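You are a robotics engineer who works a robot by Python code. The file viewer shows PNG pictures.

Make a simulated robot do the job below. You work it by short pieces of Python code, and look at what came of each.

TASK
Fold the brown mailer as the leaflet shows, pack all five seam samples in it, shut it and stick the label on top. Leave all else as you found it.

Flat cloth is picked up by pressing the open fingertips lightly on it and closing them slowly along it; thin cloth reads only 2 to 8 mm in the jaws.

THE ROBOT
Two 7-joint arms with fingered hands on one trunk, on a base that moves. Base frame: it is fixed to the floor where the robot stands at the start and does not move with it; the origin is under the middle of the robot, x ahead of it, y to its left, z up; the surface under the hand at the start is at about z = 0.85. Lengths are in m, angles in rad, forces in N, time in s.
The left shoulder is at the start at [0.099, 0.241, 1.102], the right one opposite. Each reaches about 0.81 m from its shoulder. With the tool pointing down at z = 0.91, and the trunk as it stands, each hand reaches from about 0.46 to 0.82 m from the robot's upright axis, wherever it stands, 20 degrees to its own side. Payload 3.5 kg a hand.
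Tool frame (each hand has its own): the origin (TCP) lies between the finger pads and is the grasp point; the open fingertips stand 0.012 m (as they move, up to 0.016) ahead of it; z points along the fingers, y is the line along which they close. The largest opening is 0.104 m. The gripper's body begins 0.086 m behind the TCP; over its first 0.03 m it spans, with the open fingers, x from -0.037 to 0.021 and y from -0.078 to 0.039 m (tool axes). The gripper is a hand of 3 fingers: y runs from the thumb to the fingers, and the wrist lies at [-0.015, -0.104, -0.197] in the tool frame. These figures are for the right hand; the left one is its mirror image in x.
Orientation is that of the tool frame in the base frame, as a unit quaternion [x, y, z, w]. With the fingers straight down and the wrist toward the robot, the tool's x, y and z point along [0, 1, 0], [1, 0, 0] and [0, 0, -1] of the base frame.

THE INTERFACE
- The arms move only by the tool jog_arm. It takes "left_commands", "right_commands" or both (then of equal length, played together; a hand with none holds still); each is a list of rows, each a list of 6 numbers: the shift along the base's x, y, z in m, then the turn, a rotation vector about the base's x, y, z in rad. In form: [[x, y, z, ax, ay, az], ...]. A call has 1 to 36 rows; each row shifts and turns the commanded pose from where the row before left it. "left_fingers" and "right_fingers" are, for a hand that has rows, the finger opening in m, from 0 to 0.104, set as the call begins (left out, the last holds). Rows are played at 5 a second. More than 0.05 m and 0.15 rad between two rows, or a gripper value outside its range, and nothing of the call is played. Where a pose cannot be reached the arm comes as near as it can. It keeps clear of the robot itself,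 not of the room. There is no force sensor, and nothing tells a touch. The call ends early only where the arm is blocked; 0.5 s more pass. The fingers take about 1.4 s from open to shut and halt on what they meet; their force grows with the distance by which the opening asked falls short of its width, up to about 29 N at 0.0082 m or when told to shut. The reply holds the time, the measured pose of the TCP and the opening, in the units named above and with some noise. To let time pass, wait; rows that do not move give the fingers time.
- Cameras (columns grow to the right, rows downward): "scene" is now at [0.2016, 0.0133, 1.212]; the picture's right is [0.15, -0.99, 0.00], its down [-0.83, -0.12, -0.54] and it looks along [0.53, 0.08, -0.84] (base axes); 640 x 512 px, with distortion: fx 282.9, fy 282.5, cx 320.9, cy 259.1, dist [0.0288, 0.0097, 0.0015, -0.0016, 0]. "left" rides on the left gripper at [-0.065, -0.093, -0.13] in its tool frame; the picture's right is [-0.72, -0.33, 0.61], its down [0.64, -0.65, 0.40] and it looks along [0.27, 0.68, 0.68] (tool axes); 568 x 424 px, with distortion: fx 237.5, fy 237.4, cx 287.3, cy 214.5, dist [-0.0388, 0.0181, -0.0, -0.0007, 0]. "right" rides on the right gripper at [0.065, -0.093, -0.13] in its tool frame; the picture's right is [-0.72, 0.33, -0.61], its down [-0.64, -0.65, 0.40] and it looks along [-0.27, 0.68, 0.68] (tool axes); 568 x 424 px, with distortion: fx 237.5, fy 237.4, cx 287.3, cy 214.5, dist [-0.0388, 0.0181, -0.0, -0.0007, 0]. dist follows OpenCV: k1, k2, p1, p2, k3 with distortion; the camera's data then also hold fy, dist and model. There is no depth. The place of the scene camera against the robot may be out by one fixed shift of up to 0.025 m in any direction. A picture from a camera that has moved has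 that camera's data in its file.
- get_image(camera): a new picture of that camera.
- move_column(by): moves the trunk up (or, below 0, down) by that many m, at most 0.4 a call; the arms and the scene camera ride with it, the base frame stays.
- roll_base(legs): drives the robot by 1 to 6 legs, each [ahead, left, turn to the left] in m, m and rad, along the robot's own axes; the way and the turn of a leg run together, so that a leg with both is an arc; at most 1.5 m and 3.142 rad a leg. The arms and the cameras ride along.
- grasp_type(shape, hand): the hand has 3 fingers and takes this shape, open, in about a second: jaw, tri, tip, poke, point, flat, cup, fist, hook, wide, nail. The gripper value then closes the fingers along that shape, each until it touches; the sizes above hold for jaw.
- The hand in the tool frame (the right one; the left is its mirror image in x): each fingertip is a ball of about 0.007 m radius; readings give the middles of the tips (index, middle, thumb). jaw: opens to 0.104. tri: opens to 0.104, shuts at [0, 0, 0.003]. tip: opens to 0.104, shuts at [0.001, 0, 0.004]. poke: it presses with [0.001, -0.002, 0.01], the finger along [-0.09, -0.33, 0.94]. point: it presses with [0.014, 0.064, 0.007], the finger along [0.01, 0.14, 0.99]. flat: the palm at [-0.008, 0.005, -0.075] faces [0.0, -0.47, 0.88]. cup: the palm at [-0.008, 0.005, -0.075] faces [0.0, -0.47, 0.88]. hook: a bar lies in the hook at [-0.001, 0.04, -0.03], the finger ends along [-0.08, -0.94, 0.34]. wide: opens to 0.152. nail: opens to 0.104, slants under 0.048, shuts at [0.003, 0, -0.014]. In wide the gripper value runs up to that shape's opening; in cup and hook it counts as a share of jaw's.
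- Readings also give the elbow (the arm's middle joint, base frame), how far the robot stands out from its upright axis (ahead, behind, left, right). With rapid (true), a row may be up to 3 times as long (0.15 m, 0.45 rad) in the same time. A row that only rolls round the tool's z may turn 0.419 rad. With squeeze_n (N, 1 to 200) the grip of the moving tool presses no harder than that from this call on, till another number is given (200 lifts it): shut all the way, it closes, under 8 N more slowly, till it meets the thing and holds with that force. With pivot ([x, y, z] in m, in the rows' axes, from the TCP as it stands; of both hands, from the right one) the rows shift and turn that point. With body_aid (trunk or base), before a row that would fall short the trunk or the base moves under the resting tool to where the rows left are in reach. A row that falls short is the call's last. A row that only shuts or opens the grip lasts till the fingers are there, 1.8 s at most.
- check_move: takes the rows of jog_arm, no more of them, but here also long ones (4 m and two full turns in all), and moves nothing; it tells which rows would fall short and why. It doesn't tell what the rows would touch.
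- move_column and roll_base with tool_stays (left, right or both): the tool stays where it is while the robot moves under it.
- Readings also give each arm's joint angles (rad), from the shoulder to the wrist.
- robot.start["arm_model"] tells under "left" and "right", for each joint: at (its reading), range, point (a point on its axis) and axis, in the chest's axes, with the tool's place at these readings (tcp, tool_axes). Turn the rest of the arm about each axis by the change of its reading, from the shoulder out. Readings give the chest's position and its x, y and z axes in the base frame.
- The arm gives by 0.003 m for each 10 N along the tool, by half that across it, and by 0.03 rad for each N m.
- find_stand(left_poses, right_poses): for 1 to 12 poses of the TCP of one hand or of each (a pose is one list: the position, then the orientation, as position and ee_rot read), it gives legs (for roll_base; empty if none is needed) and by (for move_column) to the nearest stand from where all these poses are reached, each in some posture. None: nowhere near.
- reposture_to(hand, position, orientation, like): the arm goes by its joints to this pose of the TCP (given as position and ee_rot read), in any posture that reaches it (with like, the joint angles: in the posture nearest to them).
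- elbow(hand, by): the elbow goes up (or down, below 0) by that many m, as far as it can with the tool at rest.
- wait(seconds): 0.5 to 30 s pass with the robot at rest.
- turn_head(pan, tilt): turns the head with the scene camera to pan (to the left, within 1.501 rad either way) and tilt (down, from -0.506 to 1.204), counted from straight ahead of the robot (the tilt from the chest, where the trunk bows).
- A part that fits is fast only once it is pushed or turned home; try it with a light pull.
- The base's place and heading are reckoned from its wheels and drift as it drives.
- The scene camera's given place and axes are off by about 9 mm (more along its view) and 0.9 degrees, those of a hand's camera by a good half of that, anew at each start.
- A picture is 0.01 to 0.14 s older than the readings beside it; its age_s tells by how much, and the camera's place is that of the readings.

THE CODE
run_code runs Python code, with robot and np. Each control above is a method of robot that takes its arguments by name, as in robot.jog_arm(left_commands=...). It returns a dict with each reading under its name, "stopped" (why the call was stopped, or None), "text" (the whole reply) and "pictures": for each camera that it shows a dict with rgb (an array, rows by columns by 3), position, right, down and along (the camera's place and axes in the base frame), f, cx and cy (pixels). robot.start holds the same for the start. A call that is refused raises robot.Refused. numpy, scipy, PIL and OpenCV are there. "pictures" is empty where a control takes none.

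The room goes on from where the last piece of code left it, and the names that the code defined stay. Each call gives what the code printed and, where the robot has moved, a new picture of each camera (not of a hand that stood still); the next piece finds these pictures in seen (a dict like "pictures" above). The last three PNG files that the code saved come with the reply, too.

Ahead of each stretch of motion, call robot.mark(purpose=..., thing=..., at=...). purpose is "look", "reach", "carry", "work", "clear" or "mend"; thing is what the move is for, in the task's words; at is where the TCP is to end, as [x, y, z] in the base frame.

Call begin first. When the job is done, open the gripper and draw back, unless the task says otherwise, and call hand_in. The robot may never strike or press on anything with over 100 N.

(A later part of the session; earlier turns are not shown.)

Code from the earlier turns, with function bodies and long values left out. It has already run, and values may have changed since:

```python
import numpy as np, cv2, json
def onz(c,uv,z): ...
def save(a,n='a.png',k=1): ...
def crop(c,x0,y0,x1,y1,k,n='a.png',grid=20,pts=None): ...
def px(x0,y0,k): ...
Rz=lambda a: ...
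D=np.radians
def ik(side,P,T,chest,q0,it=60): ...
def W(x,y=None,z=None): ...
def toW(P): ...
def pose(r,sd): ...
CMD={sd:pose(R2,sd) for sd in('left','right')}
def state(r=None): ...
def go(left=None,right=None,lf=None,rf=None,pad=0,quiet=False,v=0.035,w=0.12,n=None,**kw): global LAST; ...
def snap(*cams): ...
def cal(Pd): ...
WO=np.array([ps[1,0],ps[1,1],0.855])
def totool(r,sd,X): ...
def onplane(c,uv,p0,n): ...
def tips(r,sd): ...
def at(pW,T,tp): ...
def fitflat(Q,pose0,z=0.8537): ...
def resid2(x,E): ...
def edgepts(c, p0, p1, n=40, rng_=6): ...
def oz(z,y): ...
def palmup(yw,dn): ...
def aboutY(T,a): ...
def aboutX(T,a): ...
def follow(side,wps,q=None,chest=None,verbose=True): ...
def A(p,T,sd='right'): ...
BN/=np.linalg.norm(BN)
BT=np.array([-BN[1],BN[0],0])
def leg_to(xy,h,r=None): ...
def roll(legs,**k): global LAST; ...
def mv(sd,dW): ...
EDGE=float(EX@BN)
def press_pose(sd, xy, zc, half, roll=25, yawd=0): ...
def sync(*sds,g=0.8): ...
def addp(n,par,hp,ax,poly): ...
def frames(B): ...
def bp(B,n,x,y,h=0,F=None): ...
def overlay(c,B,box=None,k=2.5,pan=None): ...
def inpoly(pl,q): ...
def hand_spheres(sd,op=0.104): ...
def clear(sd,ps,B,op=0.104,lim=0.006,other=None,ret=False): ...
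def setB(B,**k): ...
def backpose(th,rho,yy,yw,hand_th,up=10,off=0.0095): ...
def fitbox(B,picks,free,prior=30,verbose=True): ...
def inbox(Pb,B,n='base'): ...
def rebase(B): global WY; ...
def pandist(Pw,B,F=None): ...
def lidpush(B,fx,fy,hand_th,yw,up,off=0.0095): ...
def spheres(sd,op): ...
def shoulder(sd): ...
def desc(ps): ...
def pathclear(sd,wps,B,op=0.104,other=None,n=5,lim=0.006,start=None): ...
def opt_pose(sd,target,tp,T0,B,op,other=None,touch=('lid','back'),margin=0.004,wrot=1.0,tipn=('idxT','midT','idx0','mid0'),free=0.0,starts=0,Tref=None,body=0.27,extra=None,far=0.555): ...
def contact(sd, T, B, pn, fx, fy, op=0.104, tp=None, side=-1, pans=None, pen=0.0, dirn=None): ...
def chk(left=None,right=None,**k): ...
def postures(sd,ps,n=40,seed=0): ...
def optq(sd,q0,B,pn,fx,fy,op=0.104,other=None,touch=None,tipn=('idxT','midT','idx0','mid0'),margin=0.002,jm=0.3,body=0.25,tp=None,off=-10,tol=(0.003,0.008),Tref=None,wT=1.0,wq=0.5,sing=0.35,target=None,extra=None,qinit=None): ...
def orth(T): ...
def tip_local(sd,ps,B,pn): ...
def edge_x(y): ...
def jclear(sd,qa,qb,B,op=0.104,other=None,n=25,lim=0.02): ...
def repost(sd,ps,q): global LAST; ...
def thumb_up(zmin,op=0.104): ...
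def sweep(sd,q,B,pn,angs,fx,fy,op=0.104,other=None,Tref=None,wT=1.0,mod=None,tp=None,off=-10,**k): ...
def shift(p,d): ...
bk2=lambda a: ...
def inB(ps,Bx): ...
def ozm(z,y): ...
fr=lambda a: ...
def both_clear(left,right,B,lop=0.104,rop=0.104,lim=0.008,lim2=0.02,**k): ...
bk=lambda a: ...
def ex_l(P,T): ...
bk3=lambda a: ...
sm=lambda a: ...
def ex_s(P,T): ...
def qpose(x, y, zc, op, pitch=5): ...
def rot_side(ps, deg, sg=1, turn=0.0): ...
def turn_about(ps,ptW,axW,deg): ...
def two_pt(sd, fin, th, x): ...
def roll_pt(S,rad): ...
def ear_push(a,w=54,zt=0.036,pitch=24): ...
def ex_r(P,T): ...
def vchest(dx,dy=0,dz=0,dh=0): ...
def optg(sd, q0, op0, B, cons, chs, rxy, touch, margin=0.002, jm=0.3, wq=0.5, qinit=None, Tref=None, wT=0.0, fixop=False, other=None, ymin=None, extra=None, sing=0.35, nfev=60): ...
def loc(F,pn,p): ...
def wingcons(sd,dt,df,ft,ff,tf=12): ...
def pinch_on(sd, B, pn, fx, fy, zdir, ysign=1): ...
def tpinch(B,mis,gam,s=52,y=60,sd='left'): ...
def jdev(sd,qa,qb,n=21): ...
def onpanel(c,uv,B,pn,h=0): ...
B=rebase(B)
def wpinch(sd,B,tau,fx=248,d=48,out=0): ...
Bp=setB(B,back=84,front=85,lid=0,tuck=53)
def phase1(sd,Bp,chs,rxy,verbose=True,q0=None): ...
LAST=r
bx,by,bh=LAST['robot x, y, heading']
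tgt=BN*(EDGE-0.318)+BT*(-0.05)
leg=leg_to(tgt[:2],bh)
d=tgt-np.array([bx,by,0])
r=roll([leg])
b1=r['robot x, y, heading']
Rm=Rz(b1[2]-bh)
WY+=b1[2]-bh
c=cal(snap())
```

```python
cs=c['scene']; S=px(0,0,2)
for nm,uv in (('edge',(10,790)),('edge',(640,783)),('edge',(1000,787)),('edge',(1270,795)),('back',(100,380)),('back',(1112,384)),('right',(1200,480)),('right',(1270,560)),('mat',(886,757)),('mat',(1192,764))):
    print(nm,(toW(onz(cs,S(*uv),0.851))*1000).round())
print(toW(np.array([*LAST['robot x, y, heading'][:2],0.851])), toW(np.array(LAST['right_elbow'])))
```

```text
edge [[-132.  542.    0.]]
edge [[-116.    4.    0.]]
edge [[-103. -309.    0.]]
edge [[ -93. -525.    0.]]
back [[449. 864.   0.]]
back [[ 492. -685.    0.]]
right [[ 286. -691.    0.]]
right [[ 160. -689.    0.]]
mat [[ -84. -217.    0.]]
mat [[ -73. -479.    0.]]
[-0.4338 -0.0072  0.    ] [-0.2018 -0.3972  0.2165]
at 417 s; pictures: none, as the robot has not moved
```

```python
dl=[-0.014,0,-0.0395]
robot.mark(purpose='carry',thing='brown mailer',at=shift(CMD['right'],dl)[0].tolist())
r=go(left=[shift(CMD['left'],dl)],right=[shift(CMD['right'],dl)],v=0.012)
robot.mark(purpose='clear',thing='brown mailer',at=CMD['right'][0].tolist())
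r=go(left=[shift(CMD['left'],[0,0,0.002])],right=[shift(CMD['right'],[0,0.002,0.003])],lf=0.04,rf=0.04,n=2,pad=1)
WO[:2]=W(np.array([-0.014,0,0]))[:2]
c=cal(snap()); crop(c['scene'],205,175,455,390,4.8,'a.png',grid=10); crop(c['left'],150,30,430,330,3.6,'b.png',grid=10); crop(c['right'],150,30,430,340,3.6,'c.png',grid=10)
```

```text
left wide w 0.0011 TCP [  4.3 114.2  38.2] err [-1.7 -2.3 -0.3] rot [0.1 0.  0.2] q [ 0.93  0.63 -1.1   1.59  1.49 -1.13 -0.89]
   tipsW [[-2.4, 107.3, 32.8], [13.1, 108.3, 34.5], [3.3, 126.4, 35.5]] tool [[-6.8, 6.8, 5.4], [8.7, 5.9, 3.7], [-1.0, -12.2, 2.7]]
right jaw w 0.0083 TCP [ -15.3 -113.9   35.7] err [1.1 0.4 0.8] rot [-0.1 -0.4  0.2] q [ 0.63  0.62 -0.76  1.78  1.24 -1.27 -0.75]
   tipsW [[-25.9, -105.3, 33.0], [-2.5, -103.8, 32.8], [-17.3, -122.5, 33.4]] tool [[11.2, 7.9, 2.6], [-12.0, 11.0, 2.9], [1.4, -8.7, 2.4]]
left wide w 0.0357 TCP [  5.1 114.3  41.2] err [-0.9 -2.2  0.7] rot [ 0.2 -0.1  0.2] q [ 0.94  0.63 -1.1   1.6   1.49 -1.13 -0.88]
   tipsW [[-2.4, 88.6, 38.2], [14.5, 89.1, 38.2], [4.9, 141.3, 39.4]] tool [[-7.5, 25.7, 2.9], [9.4, 25.2, 2.9], [-0.1, -27.0, 1.9]]
right jaw w 0.0344 TCP [ -15.3 -113.5   37.9] err [ 1.1 -1.1  0. ] rot [-0.2 -0.2  0.2] q [ 0.63  0.62 -0.76  1.79  1.23 -1.27 -0.74]
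   tipsW [[-22.0, -86.4, 33.6], [-1.4, -87.4, 34.0], [-17.0, -137.7, 35.1]] tool [[8.6, 26.6, 4.0], [-12.0, 27.0, 3.7], [0.0, -24.3, 3.0]]
at 420 s; pictures: scene, right, left, a.png, b.png, c.png
```

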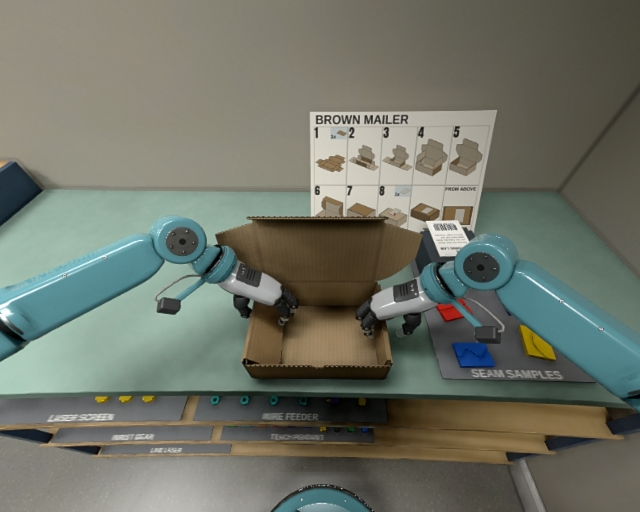

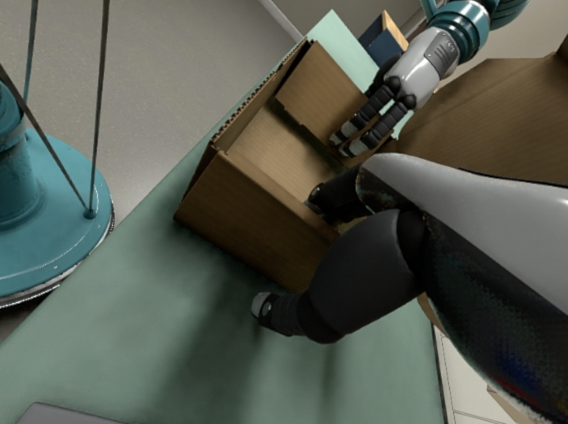

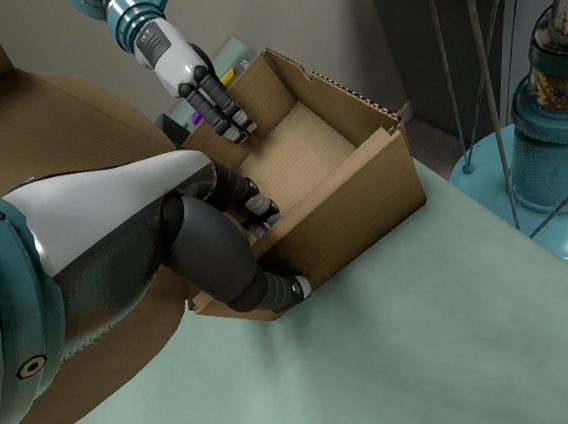

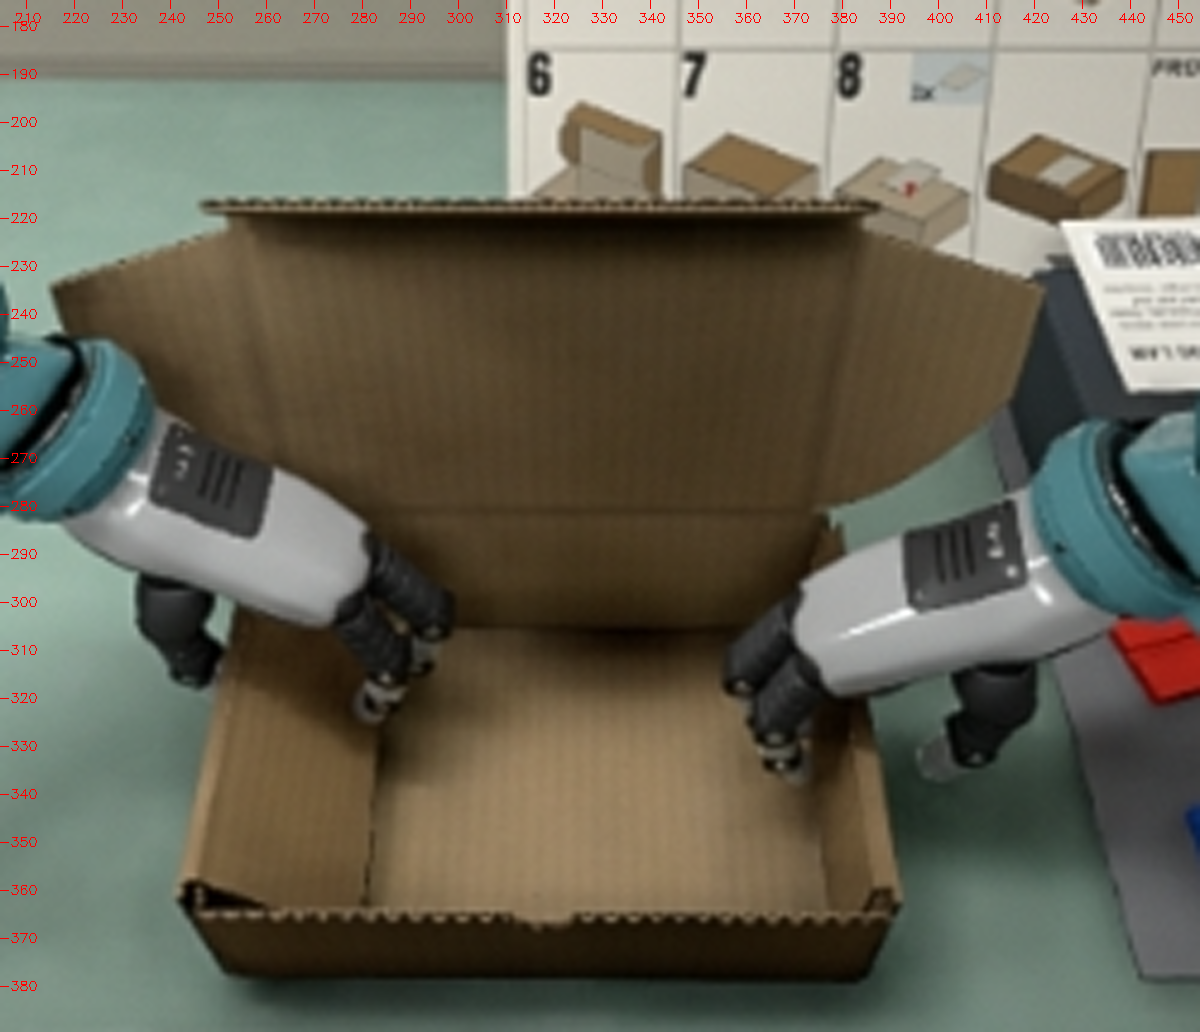

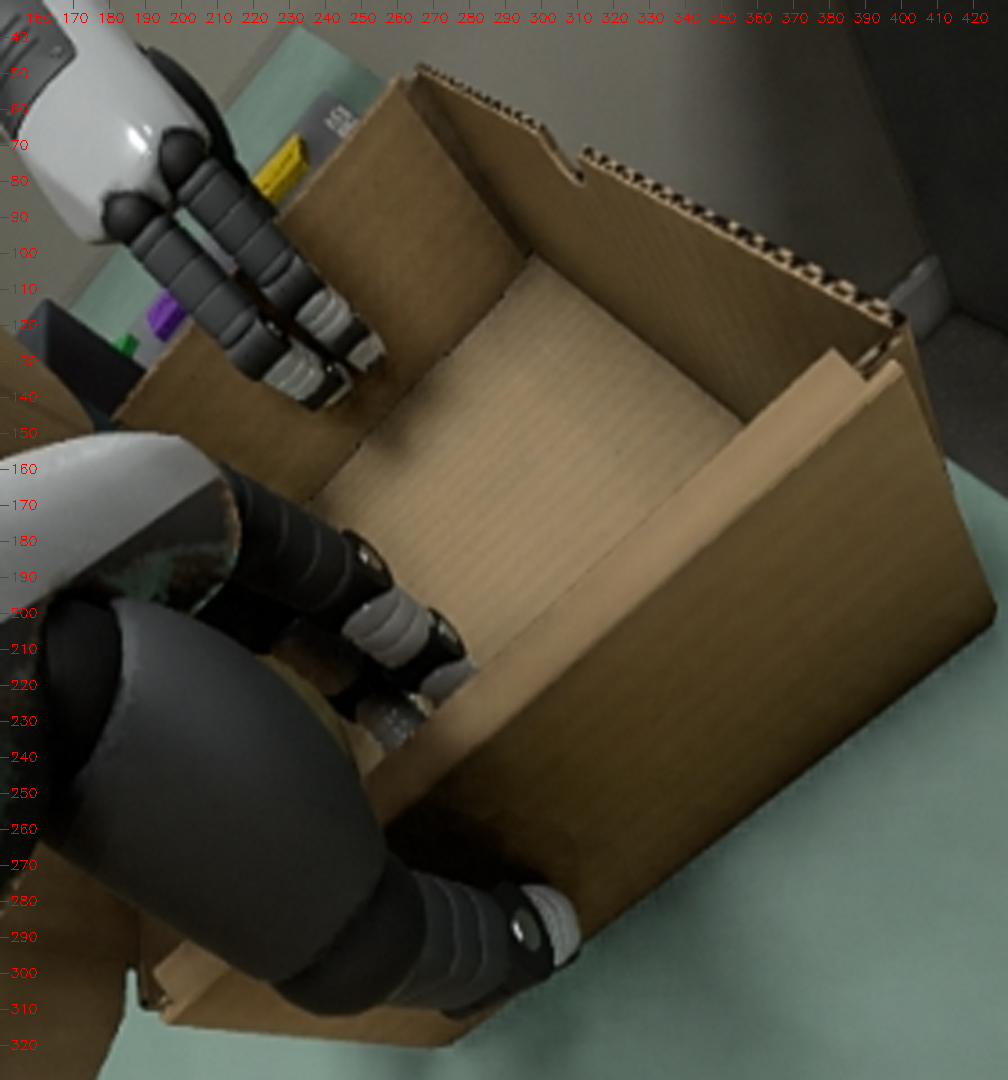

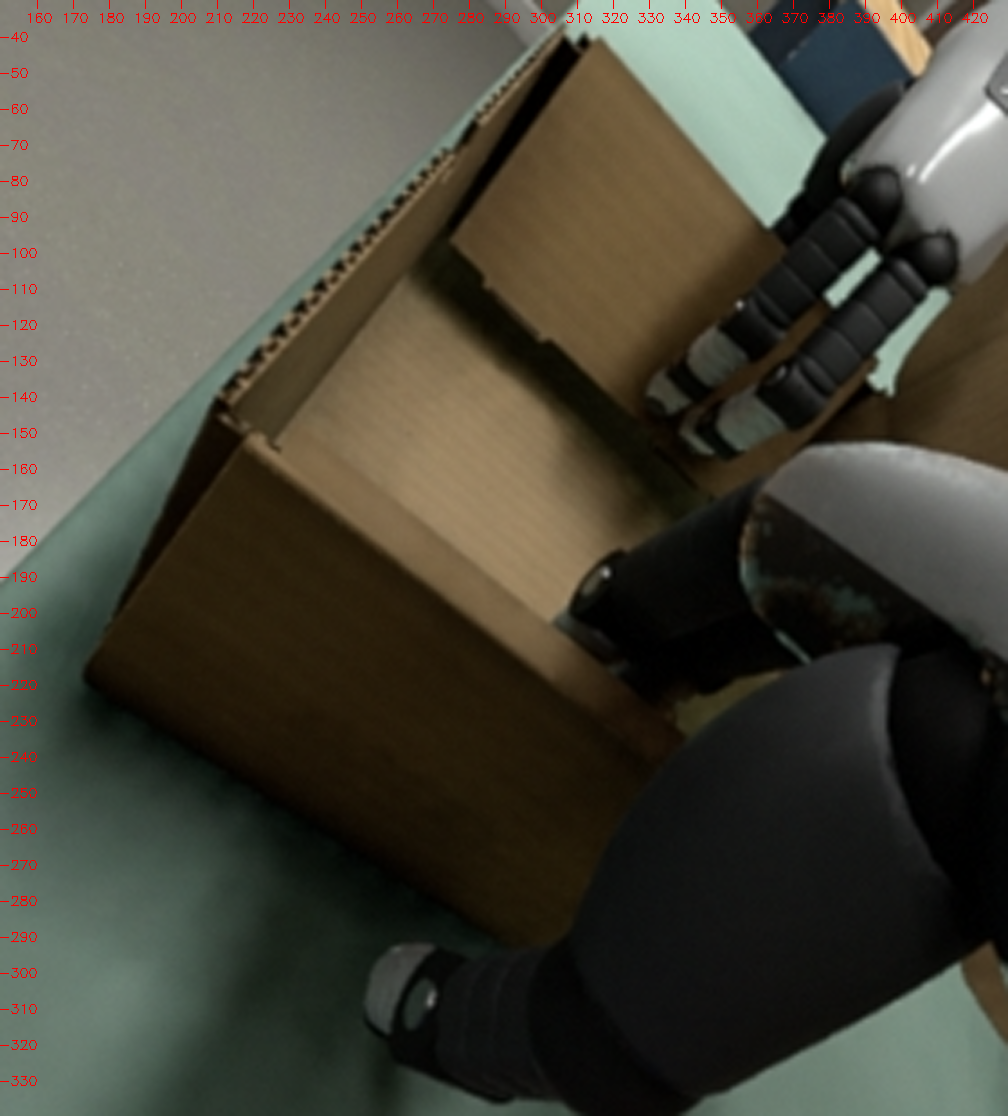

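```python
p0=shift(CMD['left'],[-0.008,0.004,-0.004])
robot.mark(purpose='mend',thing='left inner wall of the mailer',at=p0[0].tolist())
r=go(left=[shift(CMD['left'],[0,0.004,-0.002])],lf=0.008,n=2,pad=3)
r=go(left=[shift(CMD['left'],[0,0,-0.007])],n=2,pad=1)
c=cal(snap()); crop(c['scene'],225,270,415,390,6,'a.png',grid=10); crop(c['right'],250,30,420,200,6,'c.png',grid=10); crop(c['left'],170,40,340,210,6,'b.png',grid=10)
```

```text
left wide w 0.0134 TCP [ 18.6 119.4  38.6] err [-1.4 -1.1  0.1] rot [ 0.1 -0.1  0.2] q [ 0.93  0.64 -1.1   1.59  1.5  -1.13 -0.9 ]
   tipsW [[6.3, 110.7, 36.6], [28.7, 108.1, 36.2], [16.2, 127.1, 39.0]] tool [[-12.4, 8.7, 2.0], [10.0, 11.4, 2.4], [-2.4, -7.7, -0.4]]
right jaw w 0.0402 TCP [  -1.2 -113.5   37.8] err [ 1.2 -1.2 -0.1] rot [-0.2 -0.2  0.2] q [ 0.63  0.62 -0.76  1.79  1.23 -1.27 -0.74]
   tipsW [[-5.2, -86.2, 33.4], [11.4, -87.1, 32.9], [-2.6, -141.5, 35.5]] tool [[6.0, 27.0, 4.1], [-10.6, 27.3, 4.7], [-0.6, -28.0, 2.6]]
left wide w 0.0131 TCP [ 19.  118.5  34.4] err [-1.  -2.   2.9] rot [0. 0. 0.] q [ 0.93  0.64 -1.1   1.58  1.5  -1.13 -0.91]
   tipsW [[13.3, 109.3, 32.5], [29.8, 106.3, 32.8], [20.0, 127.6, 33.2]] tool [[-5.7, 9.2, 1.9], [10.8, 12.2, 1.6], [1.0, -9.1, 1.2]]
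right jaw w 0.0402 TCP [  -1.7 -113.6   38. ] err [ 0.7 -1.2  0.1] rot [-0.2 -0.2  0.2] q [ 0.63  0.62 -0.76  1.79  1.23 -1.27 -0.74]
   tipsW [[-5.7, -86.2, 33.6], [10.8, -87.1, 33.1], [-3.1, -141.6, 35.7]] tool [[6.0, 27.0, 4.1], [-10.6, 27.3, 4.7], [-0.6, -28.0, 2.6]]
at 423 s; pictures: scene, left, a.png, c.png, b.png
```

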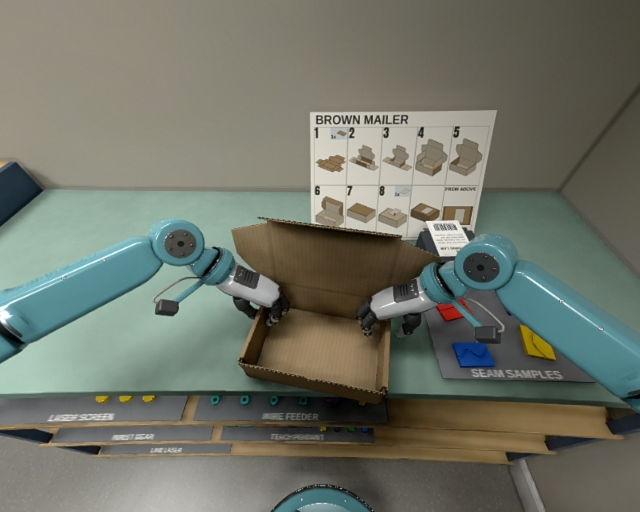

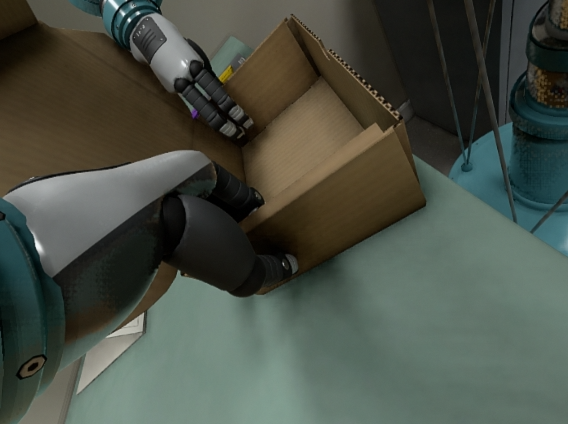

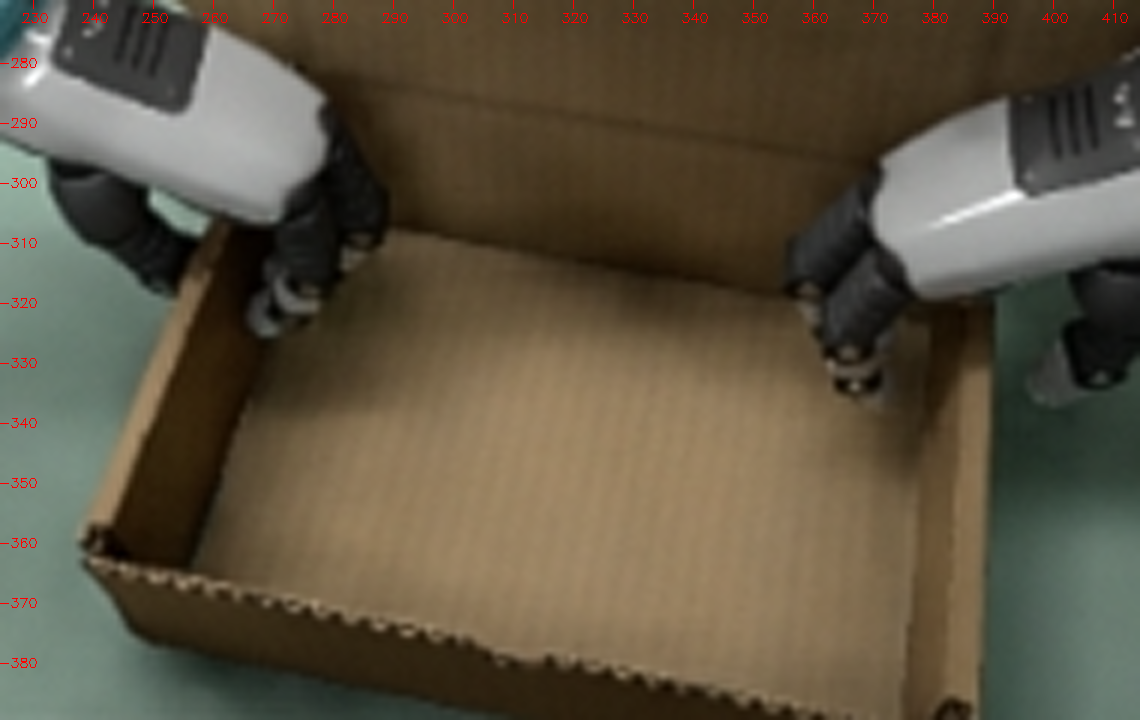

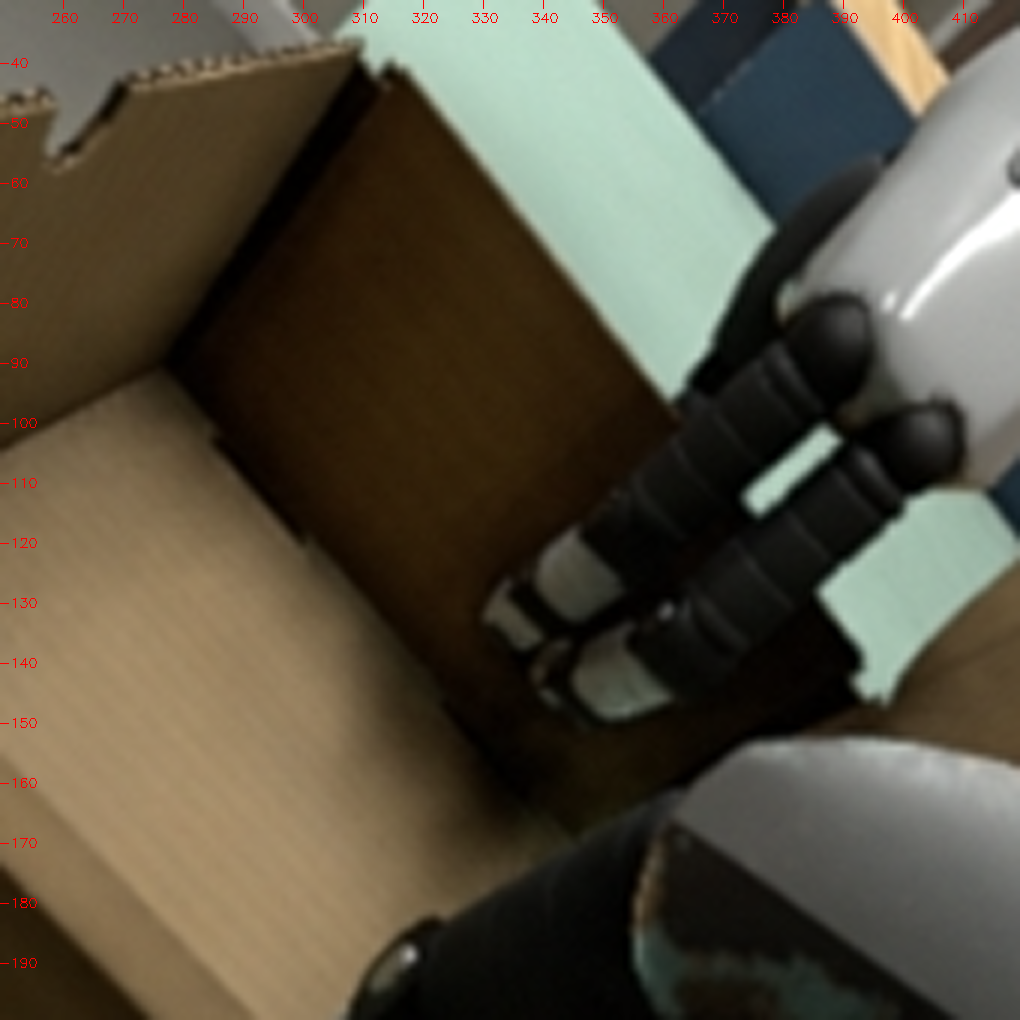

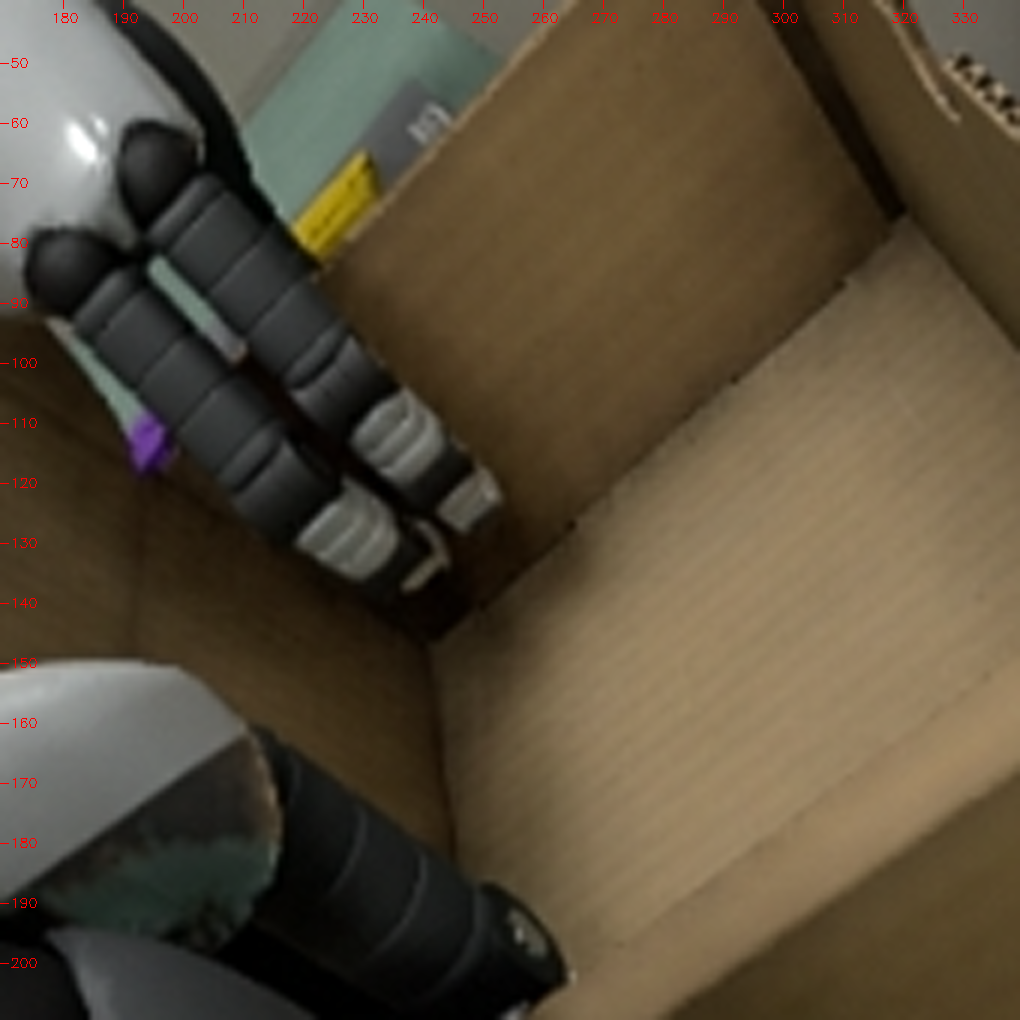

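```python
crop(c['scene'],215,200,455,415,4.8,'a.png',grid=10); crop(c['right'],100,20,568,400,2.5,'b.png',grid=20)
```

```text
at 423 s; pictures: a.png, b.png
```

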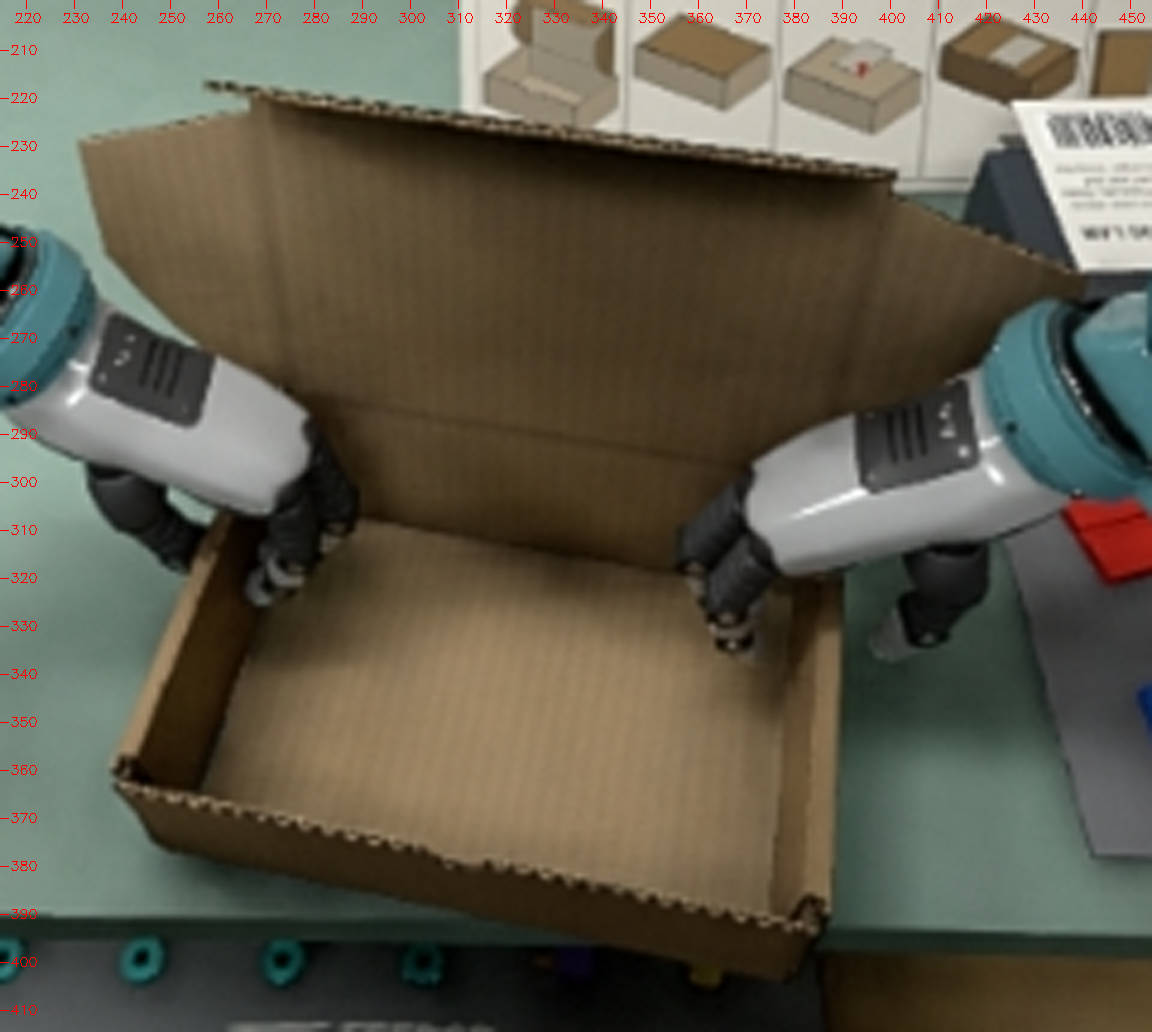

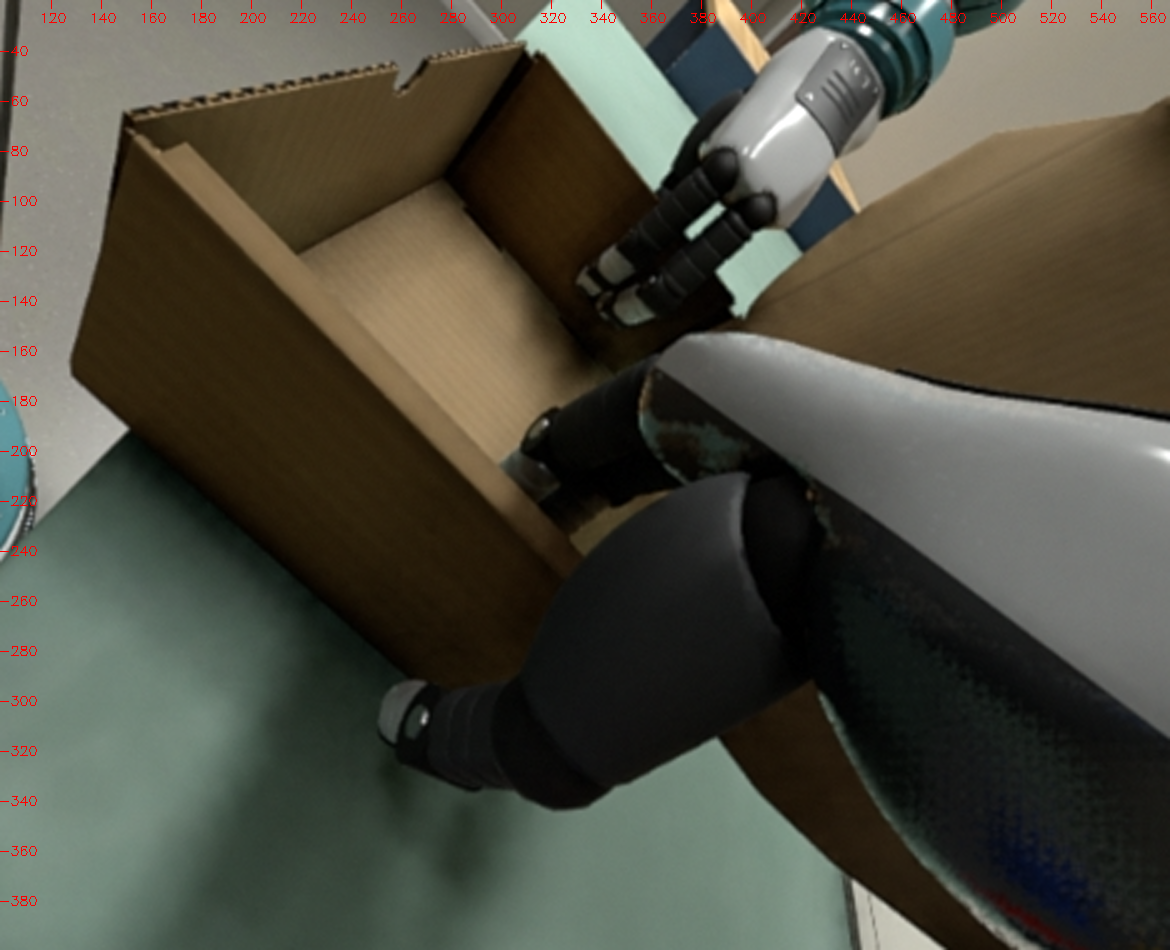

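```python
S=px(215,200,4.8); R_=px(100,20,2.5); cs,cr=c['scene'],c['right']
picks=[(cs,'wingL',271,175.5,S(79,143)),(cs,'wingL',216,175.5,S(105,249)),(cs,'wingR',271,-175.5,S(1088,276)),(cs,'lid',294,107.5,S(249,112)),(cs,'lid',294,-107.5,S(892,194)),
(cs,'front',-153,114,S(115,782)),(cs,'front',-153,-114,S(818,928)),(cs,'front',-143,0,S(458,866)),(cs,'base',-77.5,115,S(157,843)),(cs,'base',-77.5,-115,S(792,982)),
(cr,'front',-153,114,R_(524,46)),(cr,'front',-153,-114,R_(124,116)),(cr,'front',-143,0,R_(400,91)),(cr,'base',-74.5,109,R_(443,177)),(cr,'sideR',-77,-119,R_(70,372)),(cr,'wingL',271,175.5,R_(996,133))]
B=fitbox(setB(B,yaw=-10,x=-20),picks,['x','y','yaw','front','back','lid'])
print(clear('right',pose(LAST,'right'),B,0.04,0.02)); print(loc(frames(B),'base',toW(pose(LAST,'right')[0])),loc(frames(B),'base',toW(pose(LAST,'left')[0])))
print('heading-WY',np.degrees(LAST['robot x, y, heading'][2]-WY), toW(np.array([*LAST['robot x, y, heading'][:2],0.851])))
```

```text
{'x': -22.2, 'y': 6.0, 'yaw': -8.6, 'front': 85.3, 'back': 78.9, 'lid': 7.7} res [[0.5, -0.2], [1.7, 0.3], [-1.2, 0.5], [0.7, 0.7], [-1.4, 0.7], [1.9, -0.4], [-1.6, -2.1], [-0.1, -2.6], [2.9, 0.5], [-2.4, -2.2], [0.7, -4.1], [-0.8, -2.3], [-1.6, -2.3], [-2.9, 0.4], [0.5, -3.9], [2.8, -1.0]]
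[('lid', 'palm0', 19.3), ('earBR', 'idxT', 17.3), ('wingR', 'flange', -3.4), ('sideR', 'thT', 16.1), ('innerR', 'idxT', 10.8)]
[  38.1965 -115.1424   35.8   ] [ 23.771  117.3803  32.2   ]
heading-WY 1.7024555679675928 [-0.4198 -0.0074  0.    ]
at 423 s; pictures: none, as the robot has not moved
```

```python
Tr0=oz([0,0,-1],[0,1,0]); Tl0=oz([0,0,-1],[0,-1,0])
pr1=(W(np.array([-0.025,-0.1085,0.036])),Rz(D(-6))@Tr0); pr2=(W(np.array([0.017,-0.1085,0.036])),Rz(D(1.7))@Tr0)
robot.mark(purpose='mend',thing='brown mailer (set square again)',at=pr2[0].tolist())
r=go(right=[pr1],rf=0.03,n=2,quiet=True)
r=go(right=[shift(pr1,[0.0005,0,0])],rf=0.004,n=1,pad=2,squeeze_n=12)
pl2=(W(np.array([0.02,0.122,0.0335])),Rz(D(1.7))@Tl0)
r=go(right=[pr2],left=[pl2],v=0.01)
c=cal(snap()); crop(c['scene'],215,200,455,415,4.8,'a.png',grid=10); crop(c['right'],250,30,420,200,6,'c.png',grid=10); crop(c['left'],170,40,340,210,6,'b.png',grid=10)
```

```text
left wide w 0.0124 TCP [ 18.9 118.8  35.4] err [-1.1 -1.7  3.9] rot [0. 0. 0.] q [ 0.93  0.64 -1.1   1.58  1.5  -1.13 -0.91]
   tipsW [[14.1, 109.7, 33.3], [29.8, 106.9, 33.2], [19.7, 129.3, 34.9]] tool [[-4.9, 9.1, 2.1], [10.8, 11.9, 2.2], [0.8, -10.5, 0.5]]
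right jaw w 0.0111 TCP [ -23.4 -108.9   35.5] err [ 1.1 -0.4 -0.5] rot [ 0.  -0.1  0.6] q [ 0.57  0.65 -0.76  1.89  1.19 -1.24 -0.66]
   tipsW [[-27.2, -97.6, 32.4], [-11.7, -100.0, 31.2], [-24.0, -119.0, 33.9]] tool [[4.8, 10.9, 3.1], [-10.8, 10.0, 4.3], [-0.4, -10.1, 1.6]]
left wide w 0.0125 TCP [ 20.8 120.9  34.1] err [ 0.8 -1.1  0.6] rot [ 0.   0.  -0.1] q [ 0.92  0.65 -1.1   1.59  1.49 -1.11 -0.89]
   tipsW [[15.1, 111.4, 30.4], [32.0, 111.3, 32.5], [18.9, 131.2, 32.6]] tool [[-6.0, 9.4, 3.7], [10.9, 9.9, 1.6], [-1.6, -10.3, 1.5]]
right jaw w 0.0106 TCP [  17.1 -108.7   35.4] err [ 0.1 -0.2 -0.6] rot [-0.2 -0.3  0.3] q [ 0.71  0.56 -0.78  1.65  1.31 -1.32 -0.9 ]
   tipsW [[12.1, -99.1, 32.9], [27.6, -98.6, 32.5], [17.5, -119.0, 32.5]] tool [[4.7, 9.8, 2.4], [-10.8, 9.8, 2.9], [0.0, -10.3, 2.9]]
at 428 s; pictures: scene, right, a.png, c.png, b.png
```

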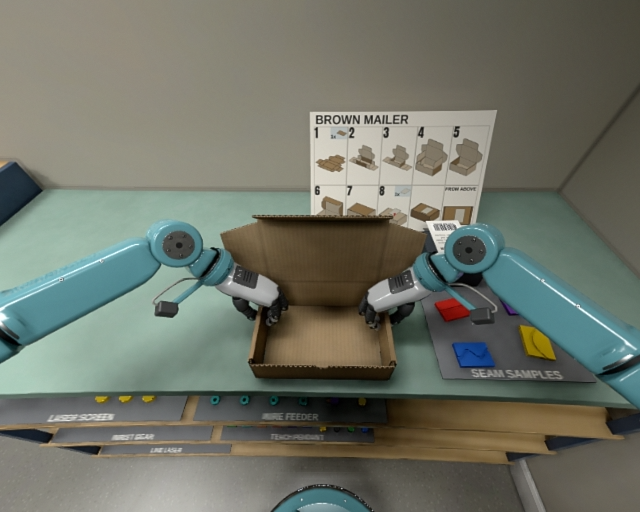

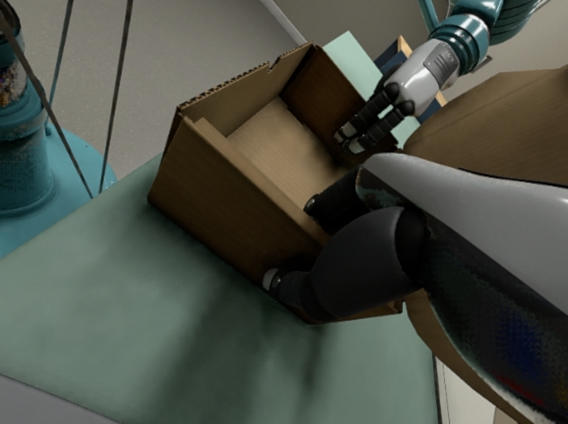

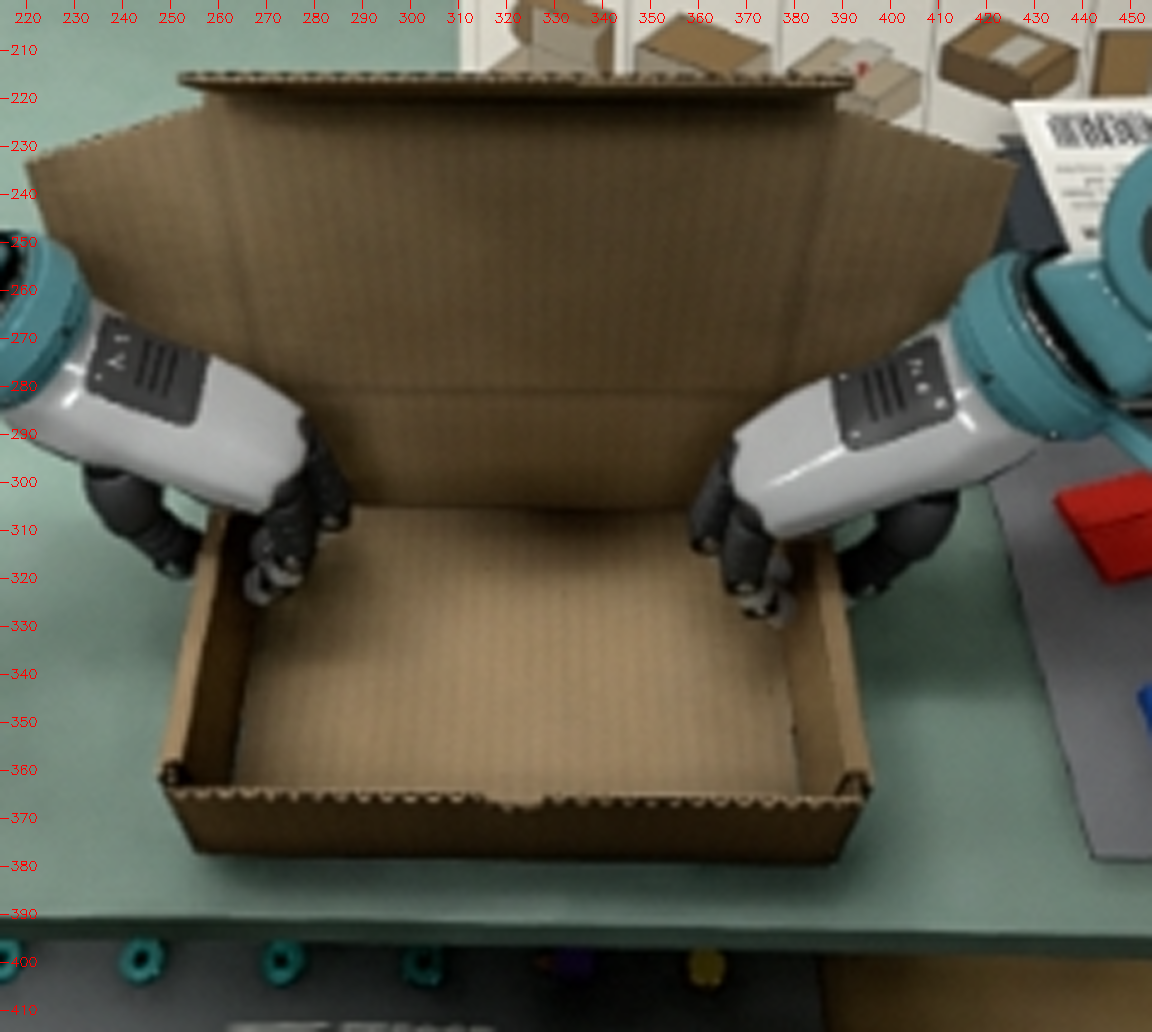

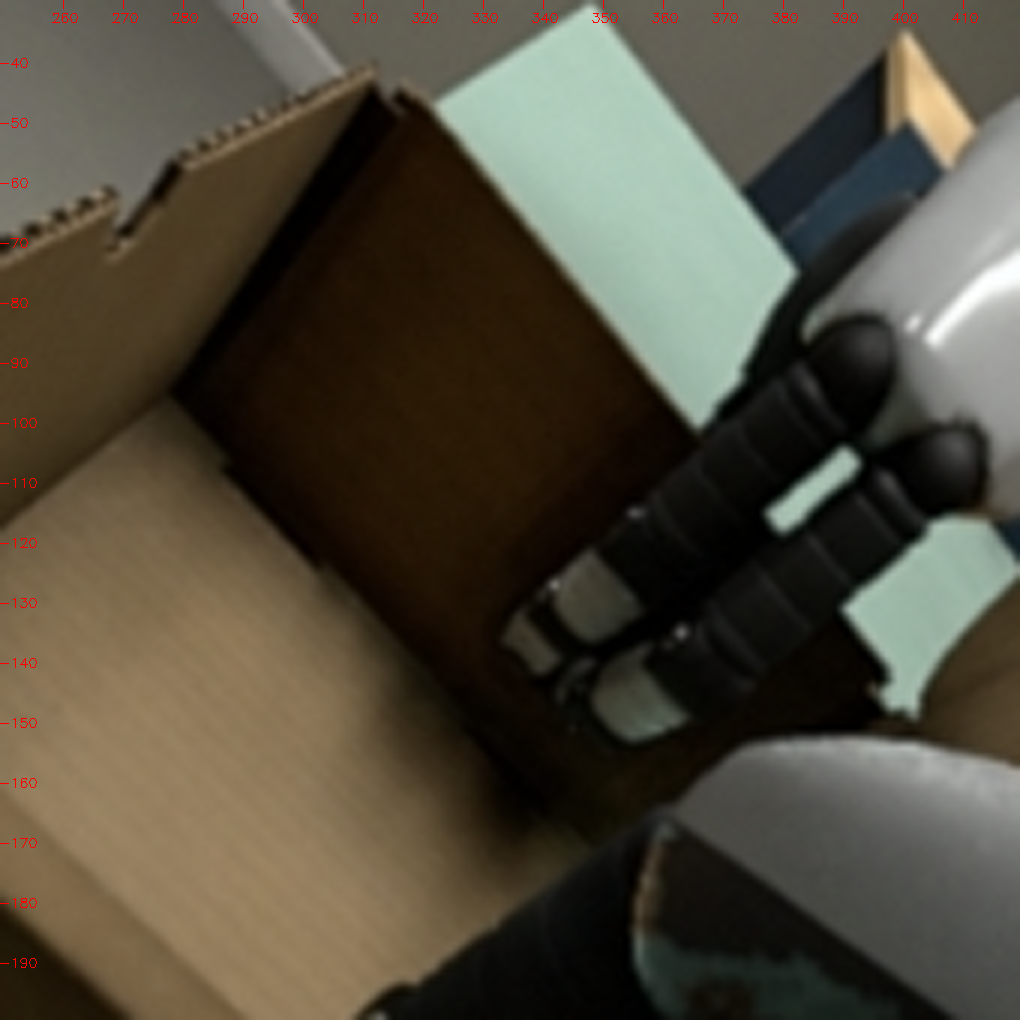

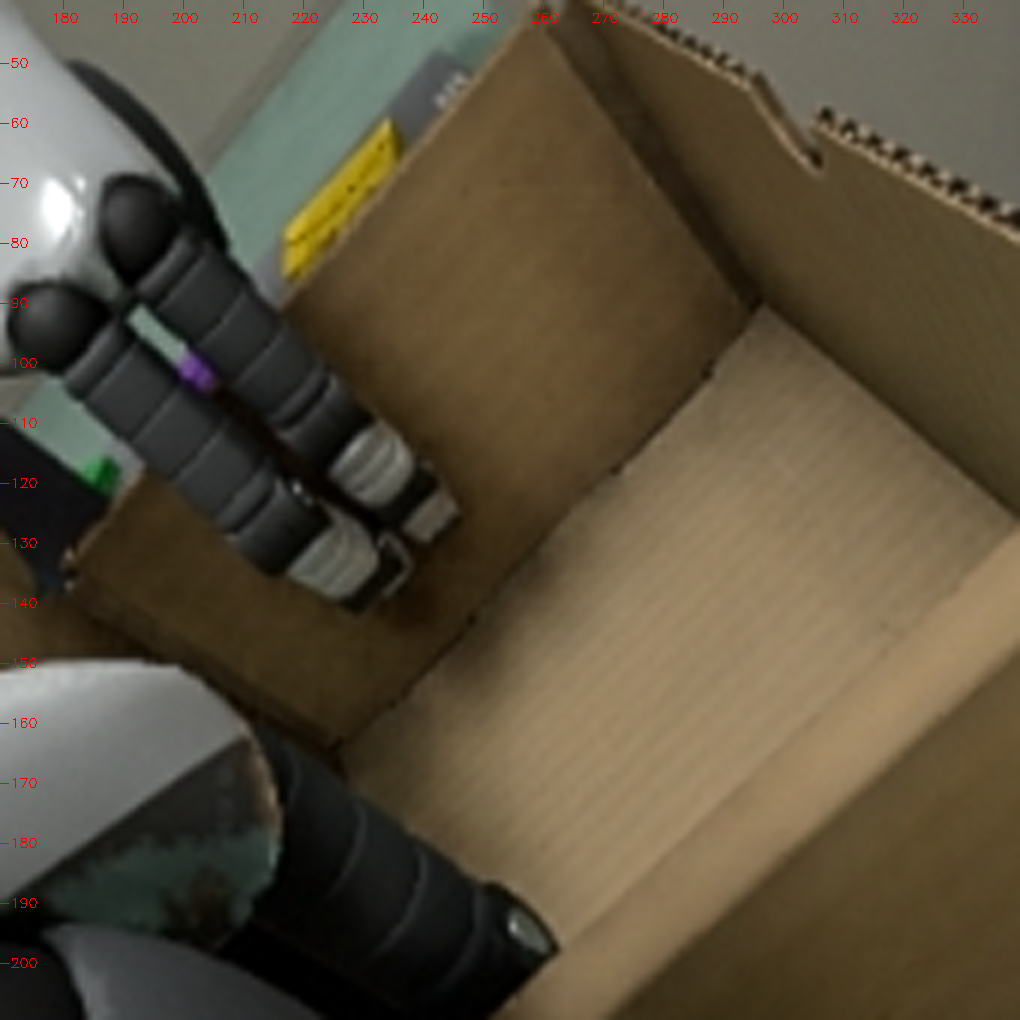

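```python
robot.mark(purpose='work',thing='inner walls of the mailer (tabs into slots)',at=shift(CMD['left'],[0,0,-0.006])[0].tolist())
r=go(left=[shift(CMD['left'],[0,-0.0005,-0.006])],right=[shift(CMD['right'],[0,0,-0.006])],n=2,pad=1)
r=go(left=[shift(CMD['left'],[0,0,0.001])],right=[shift(CMD['right'],[0,0,0.001])],lf=0.026,rf=0.026,n=2,pad=2)
c=cal(snap()); crop(c['scene'],235,280,415,390,6,'a.png',grid=10); crop(c['right'],250,30,420,200,6,'c.png',grid=10); crop(c['left'],170,40,340,210,6,'b.png',grid=10)
```

```text
left wide w 0.0102 TCP [ 19.9 119.6  30.5] err [-0.1 -1.9  3. ] rot [-0.1 -0.1 -0.1] q [ 0.92  0.64 -1.1   1.58  1.49 -1.11 -0.89]
   tipsW [[14.2, 110.0, 26.8], [30.2, 110.5, 29.9], [18.9, 130.2, 28.0]] tool [[-6.0, 9.4, 3.7], [10.1, 9.4, 0.6], [-0.7, -10.6, 2.5]]
right jaw w 0.0099 TCP [  16.7 -109.    34.2] err [-0.3 -0.5  4.2] rot [-0.  -0.5  0.2] q [ 0.7   0.56 -0.78  1.64  1.31 -1.31 -0.91]
   tipsW [[10.2, -99.5, 31.0], [27.2, -98.8, 31.4], [17.0, -119.2, 31.3]] tool [[6.2, 9.7, 3.1], [-10.8, 9.8, 2.9], [0.0, -10.3, 2.9]]
left wide w 0.0215 TCP [ 19.1 120.1  27.2] err [-0.9 -1.4 -1.3] rot [-0.   0.1 -0. ] q [ 0.91  0.64 -1.1   1.58  1.48 -1.1  -0.89]
   tipsW [[14.0, 105.4, 24.4], [30.8, 102.4, 24.2], [18.0, 130.0, 26.1]] tool [[-5.5, 14.5, 2.8], [11.2, 18.0, 3.0], [-0.8, -9.9, 1.1]]
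right jaw w 0.023 TCP [  17.1 -109.9   29.8] err [ 0.1 -1.4 -1.2] rot [-0.2 -0.2  0.1] q [ 0.7   0.56 -0.78  1.64  1.3  -1.31 -0.91]
   tipsW [[10.6, -90.5, 26.0], [28.0, -89.0, 25.7], [17.8, -130.6, 26.6]] tool [[5.9, 19.6, 3.7], [-11.5, 20.6, 4.1], [0.0, -20.7, 3.3]]
at 432 s; pictures: scene, right, left, a.png, c.png, b.png
```

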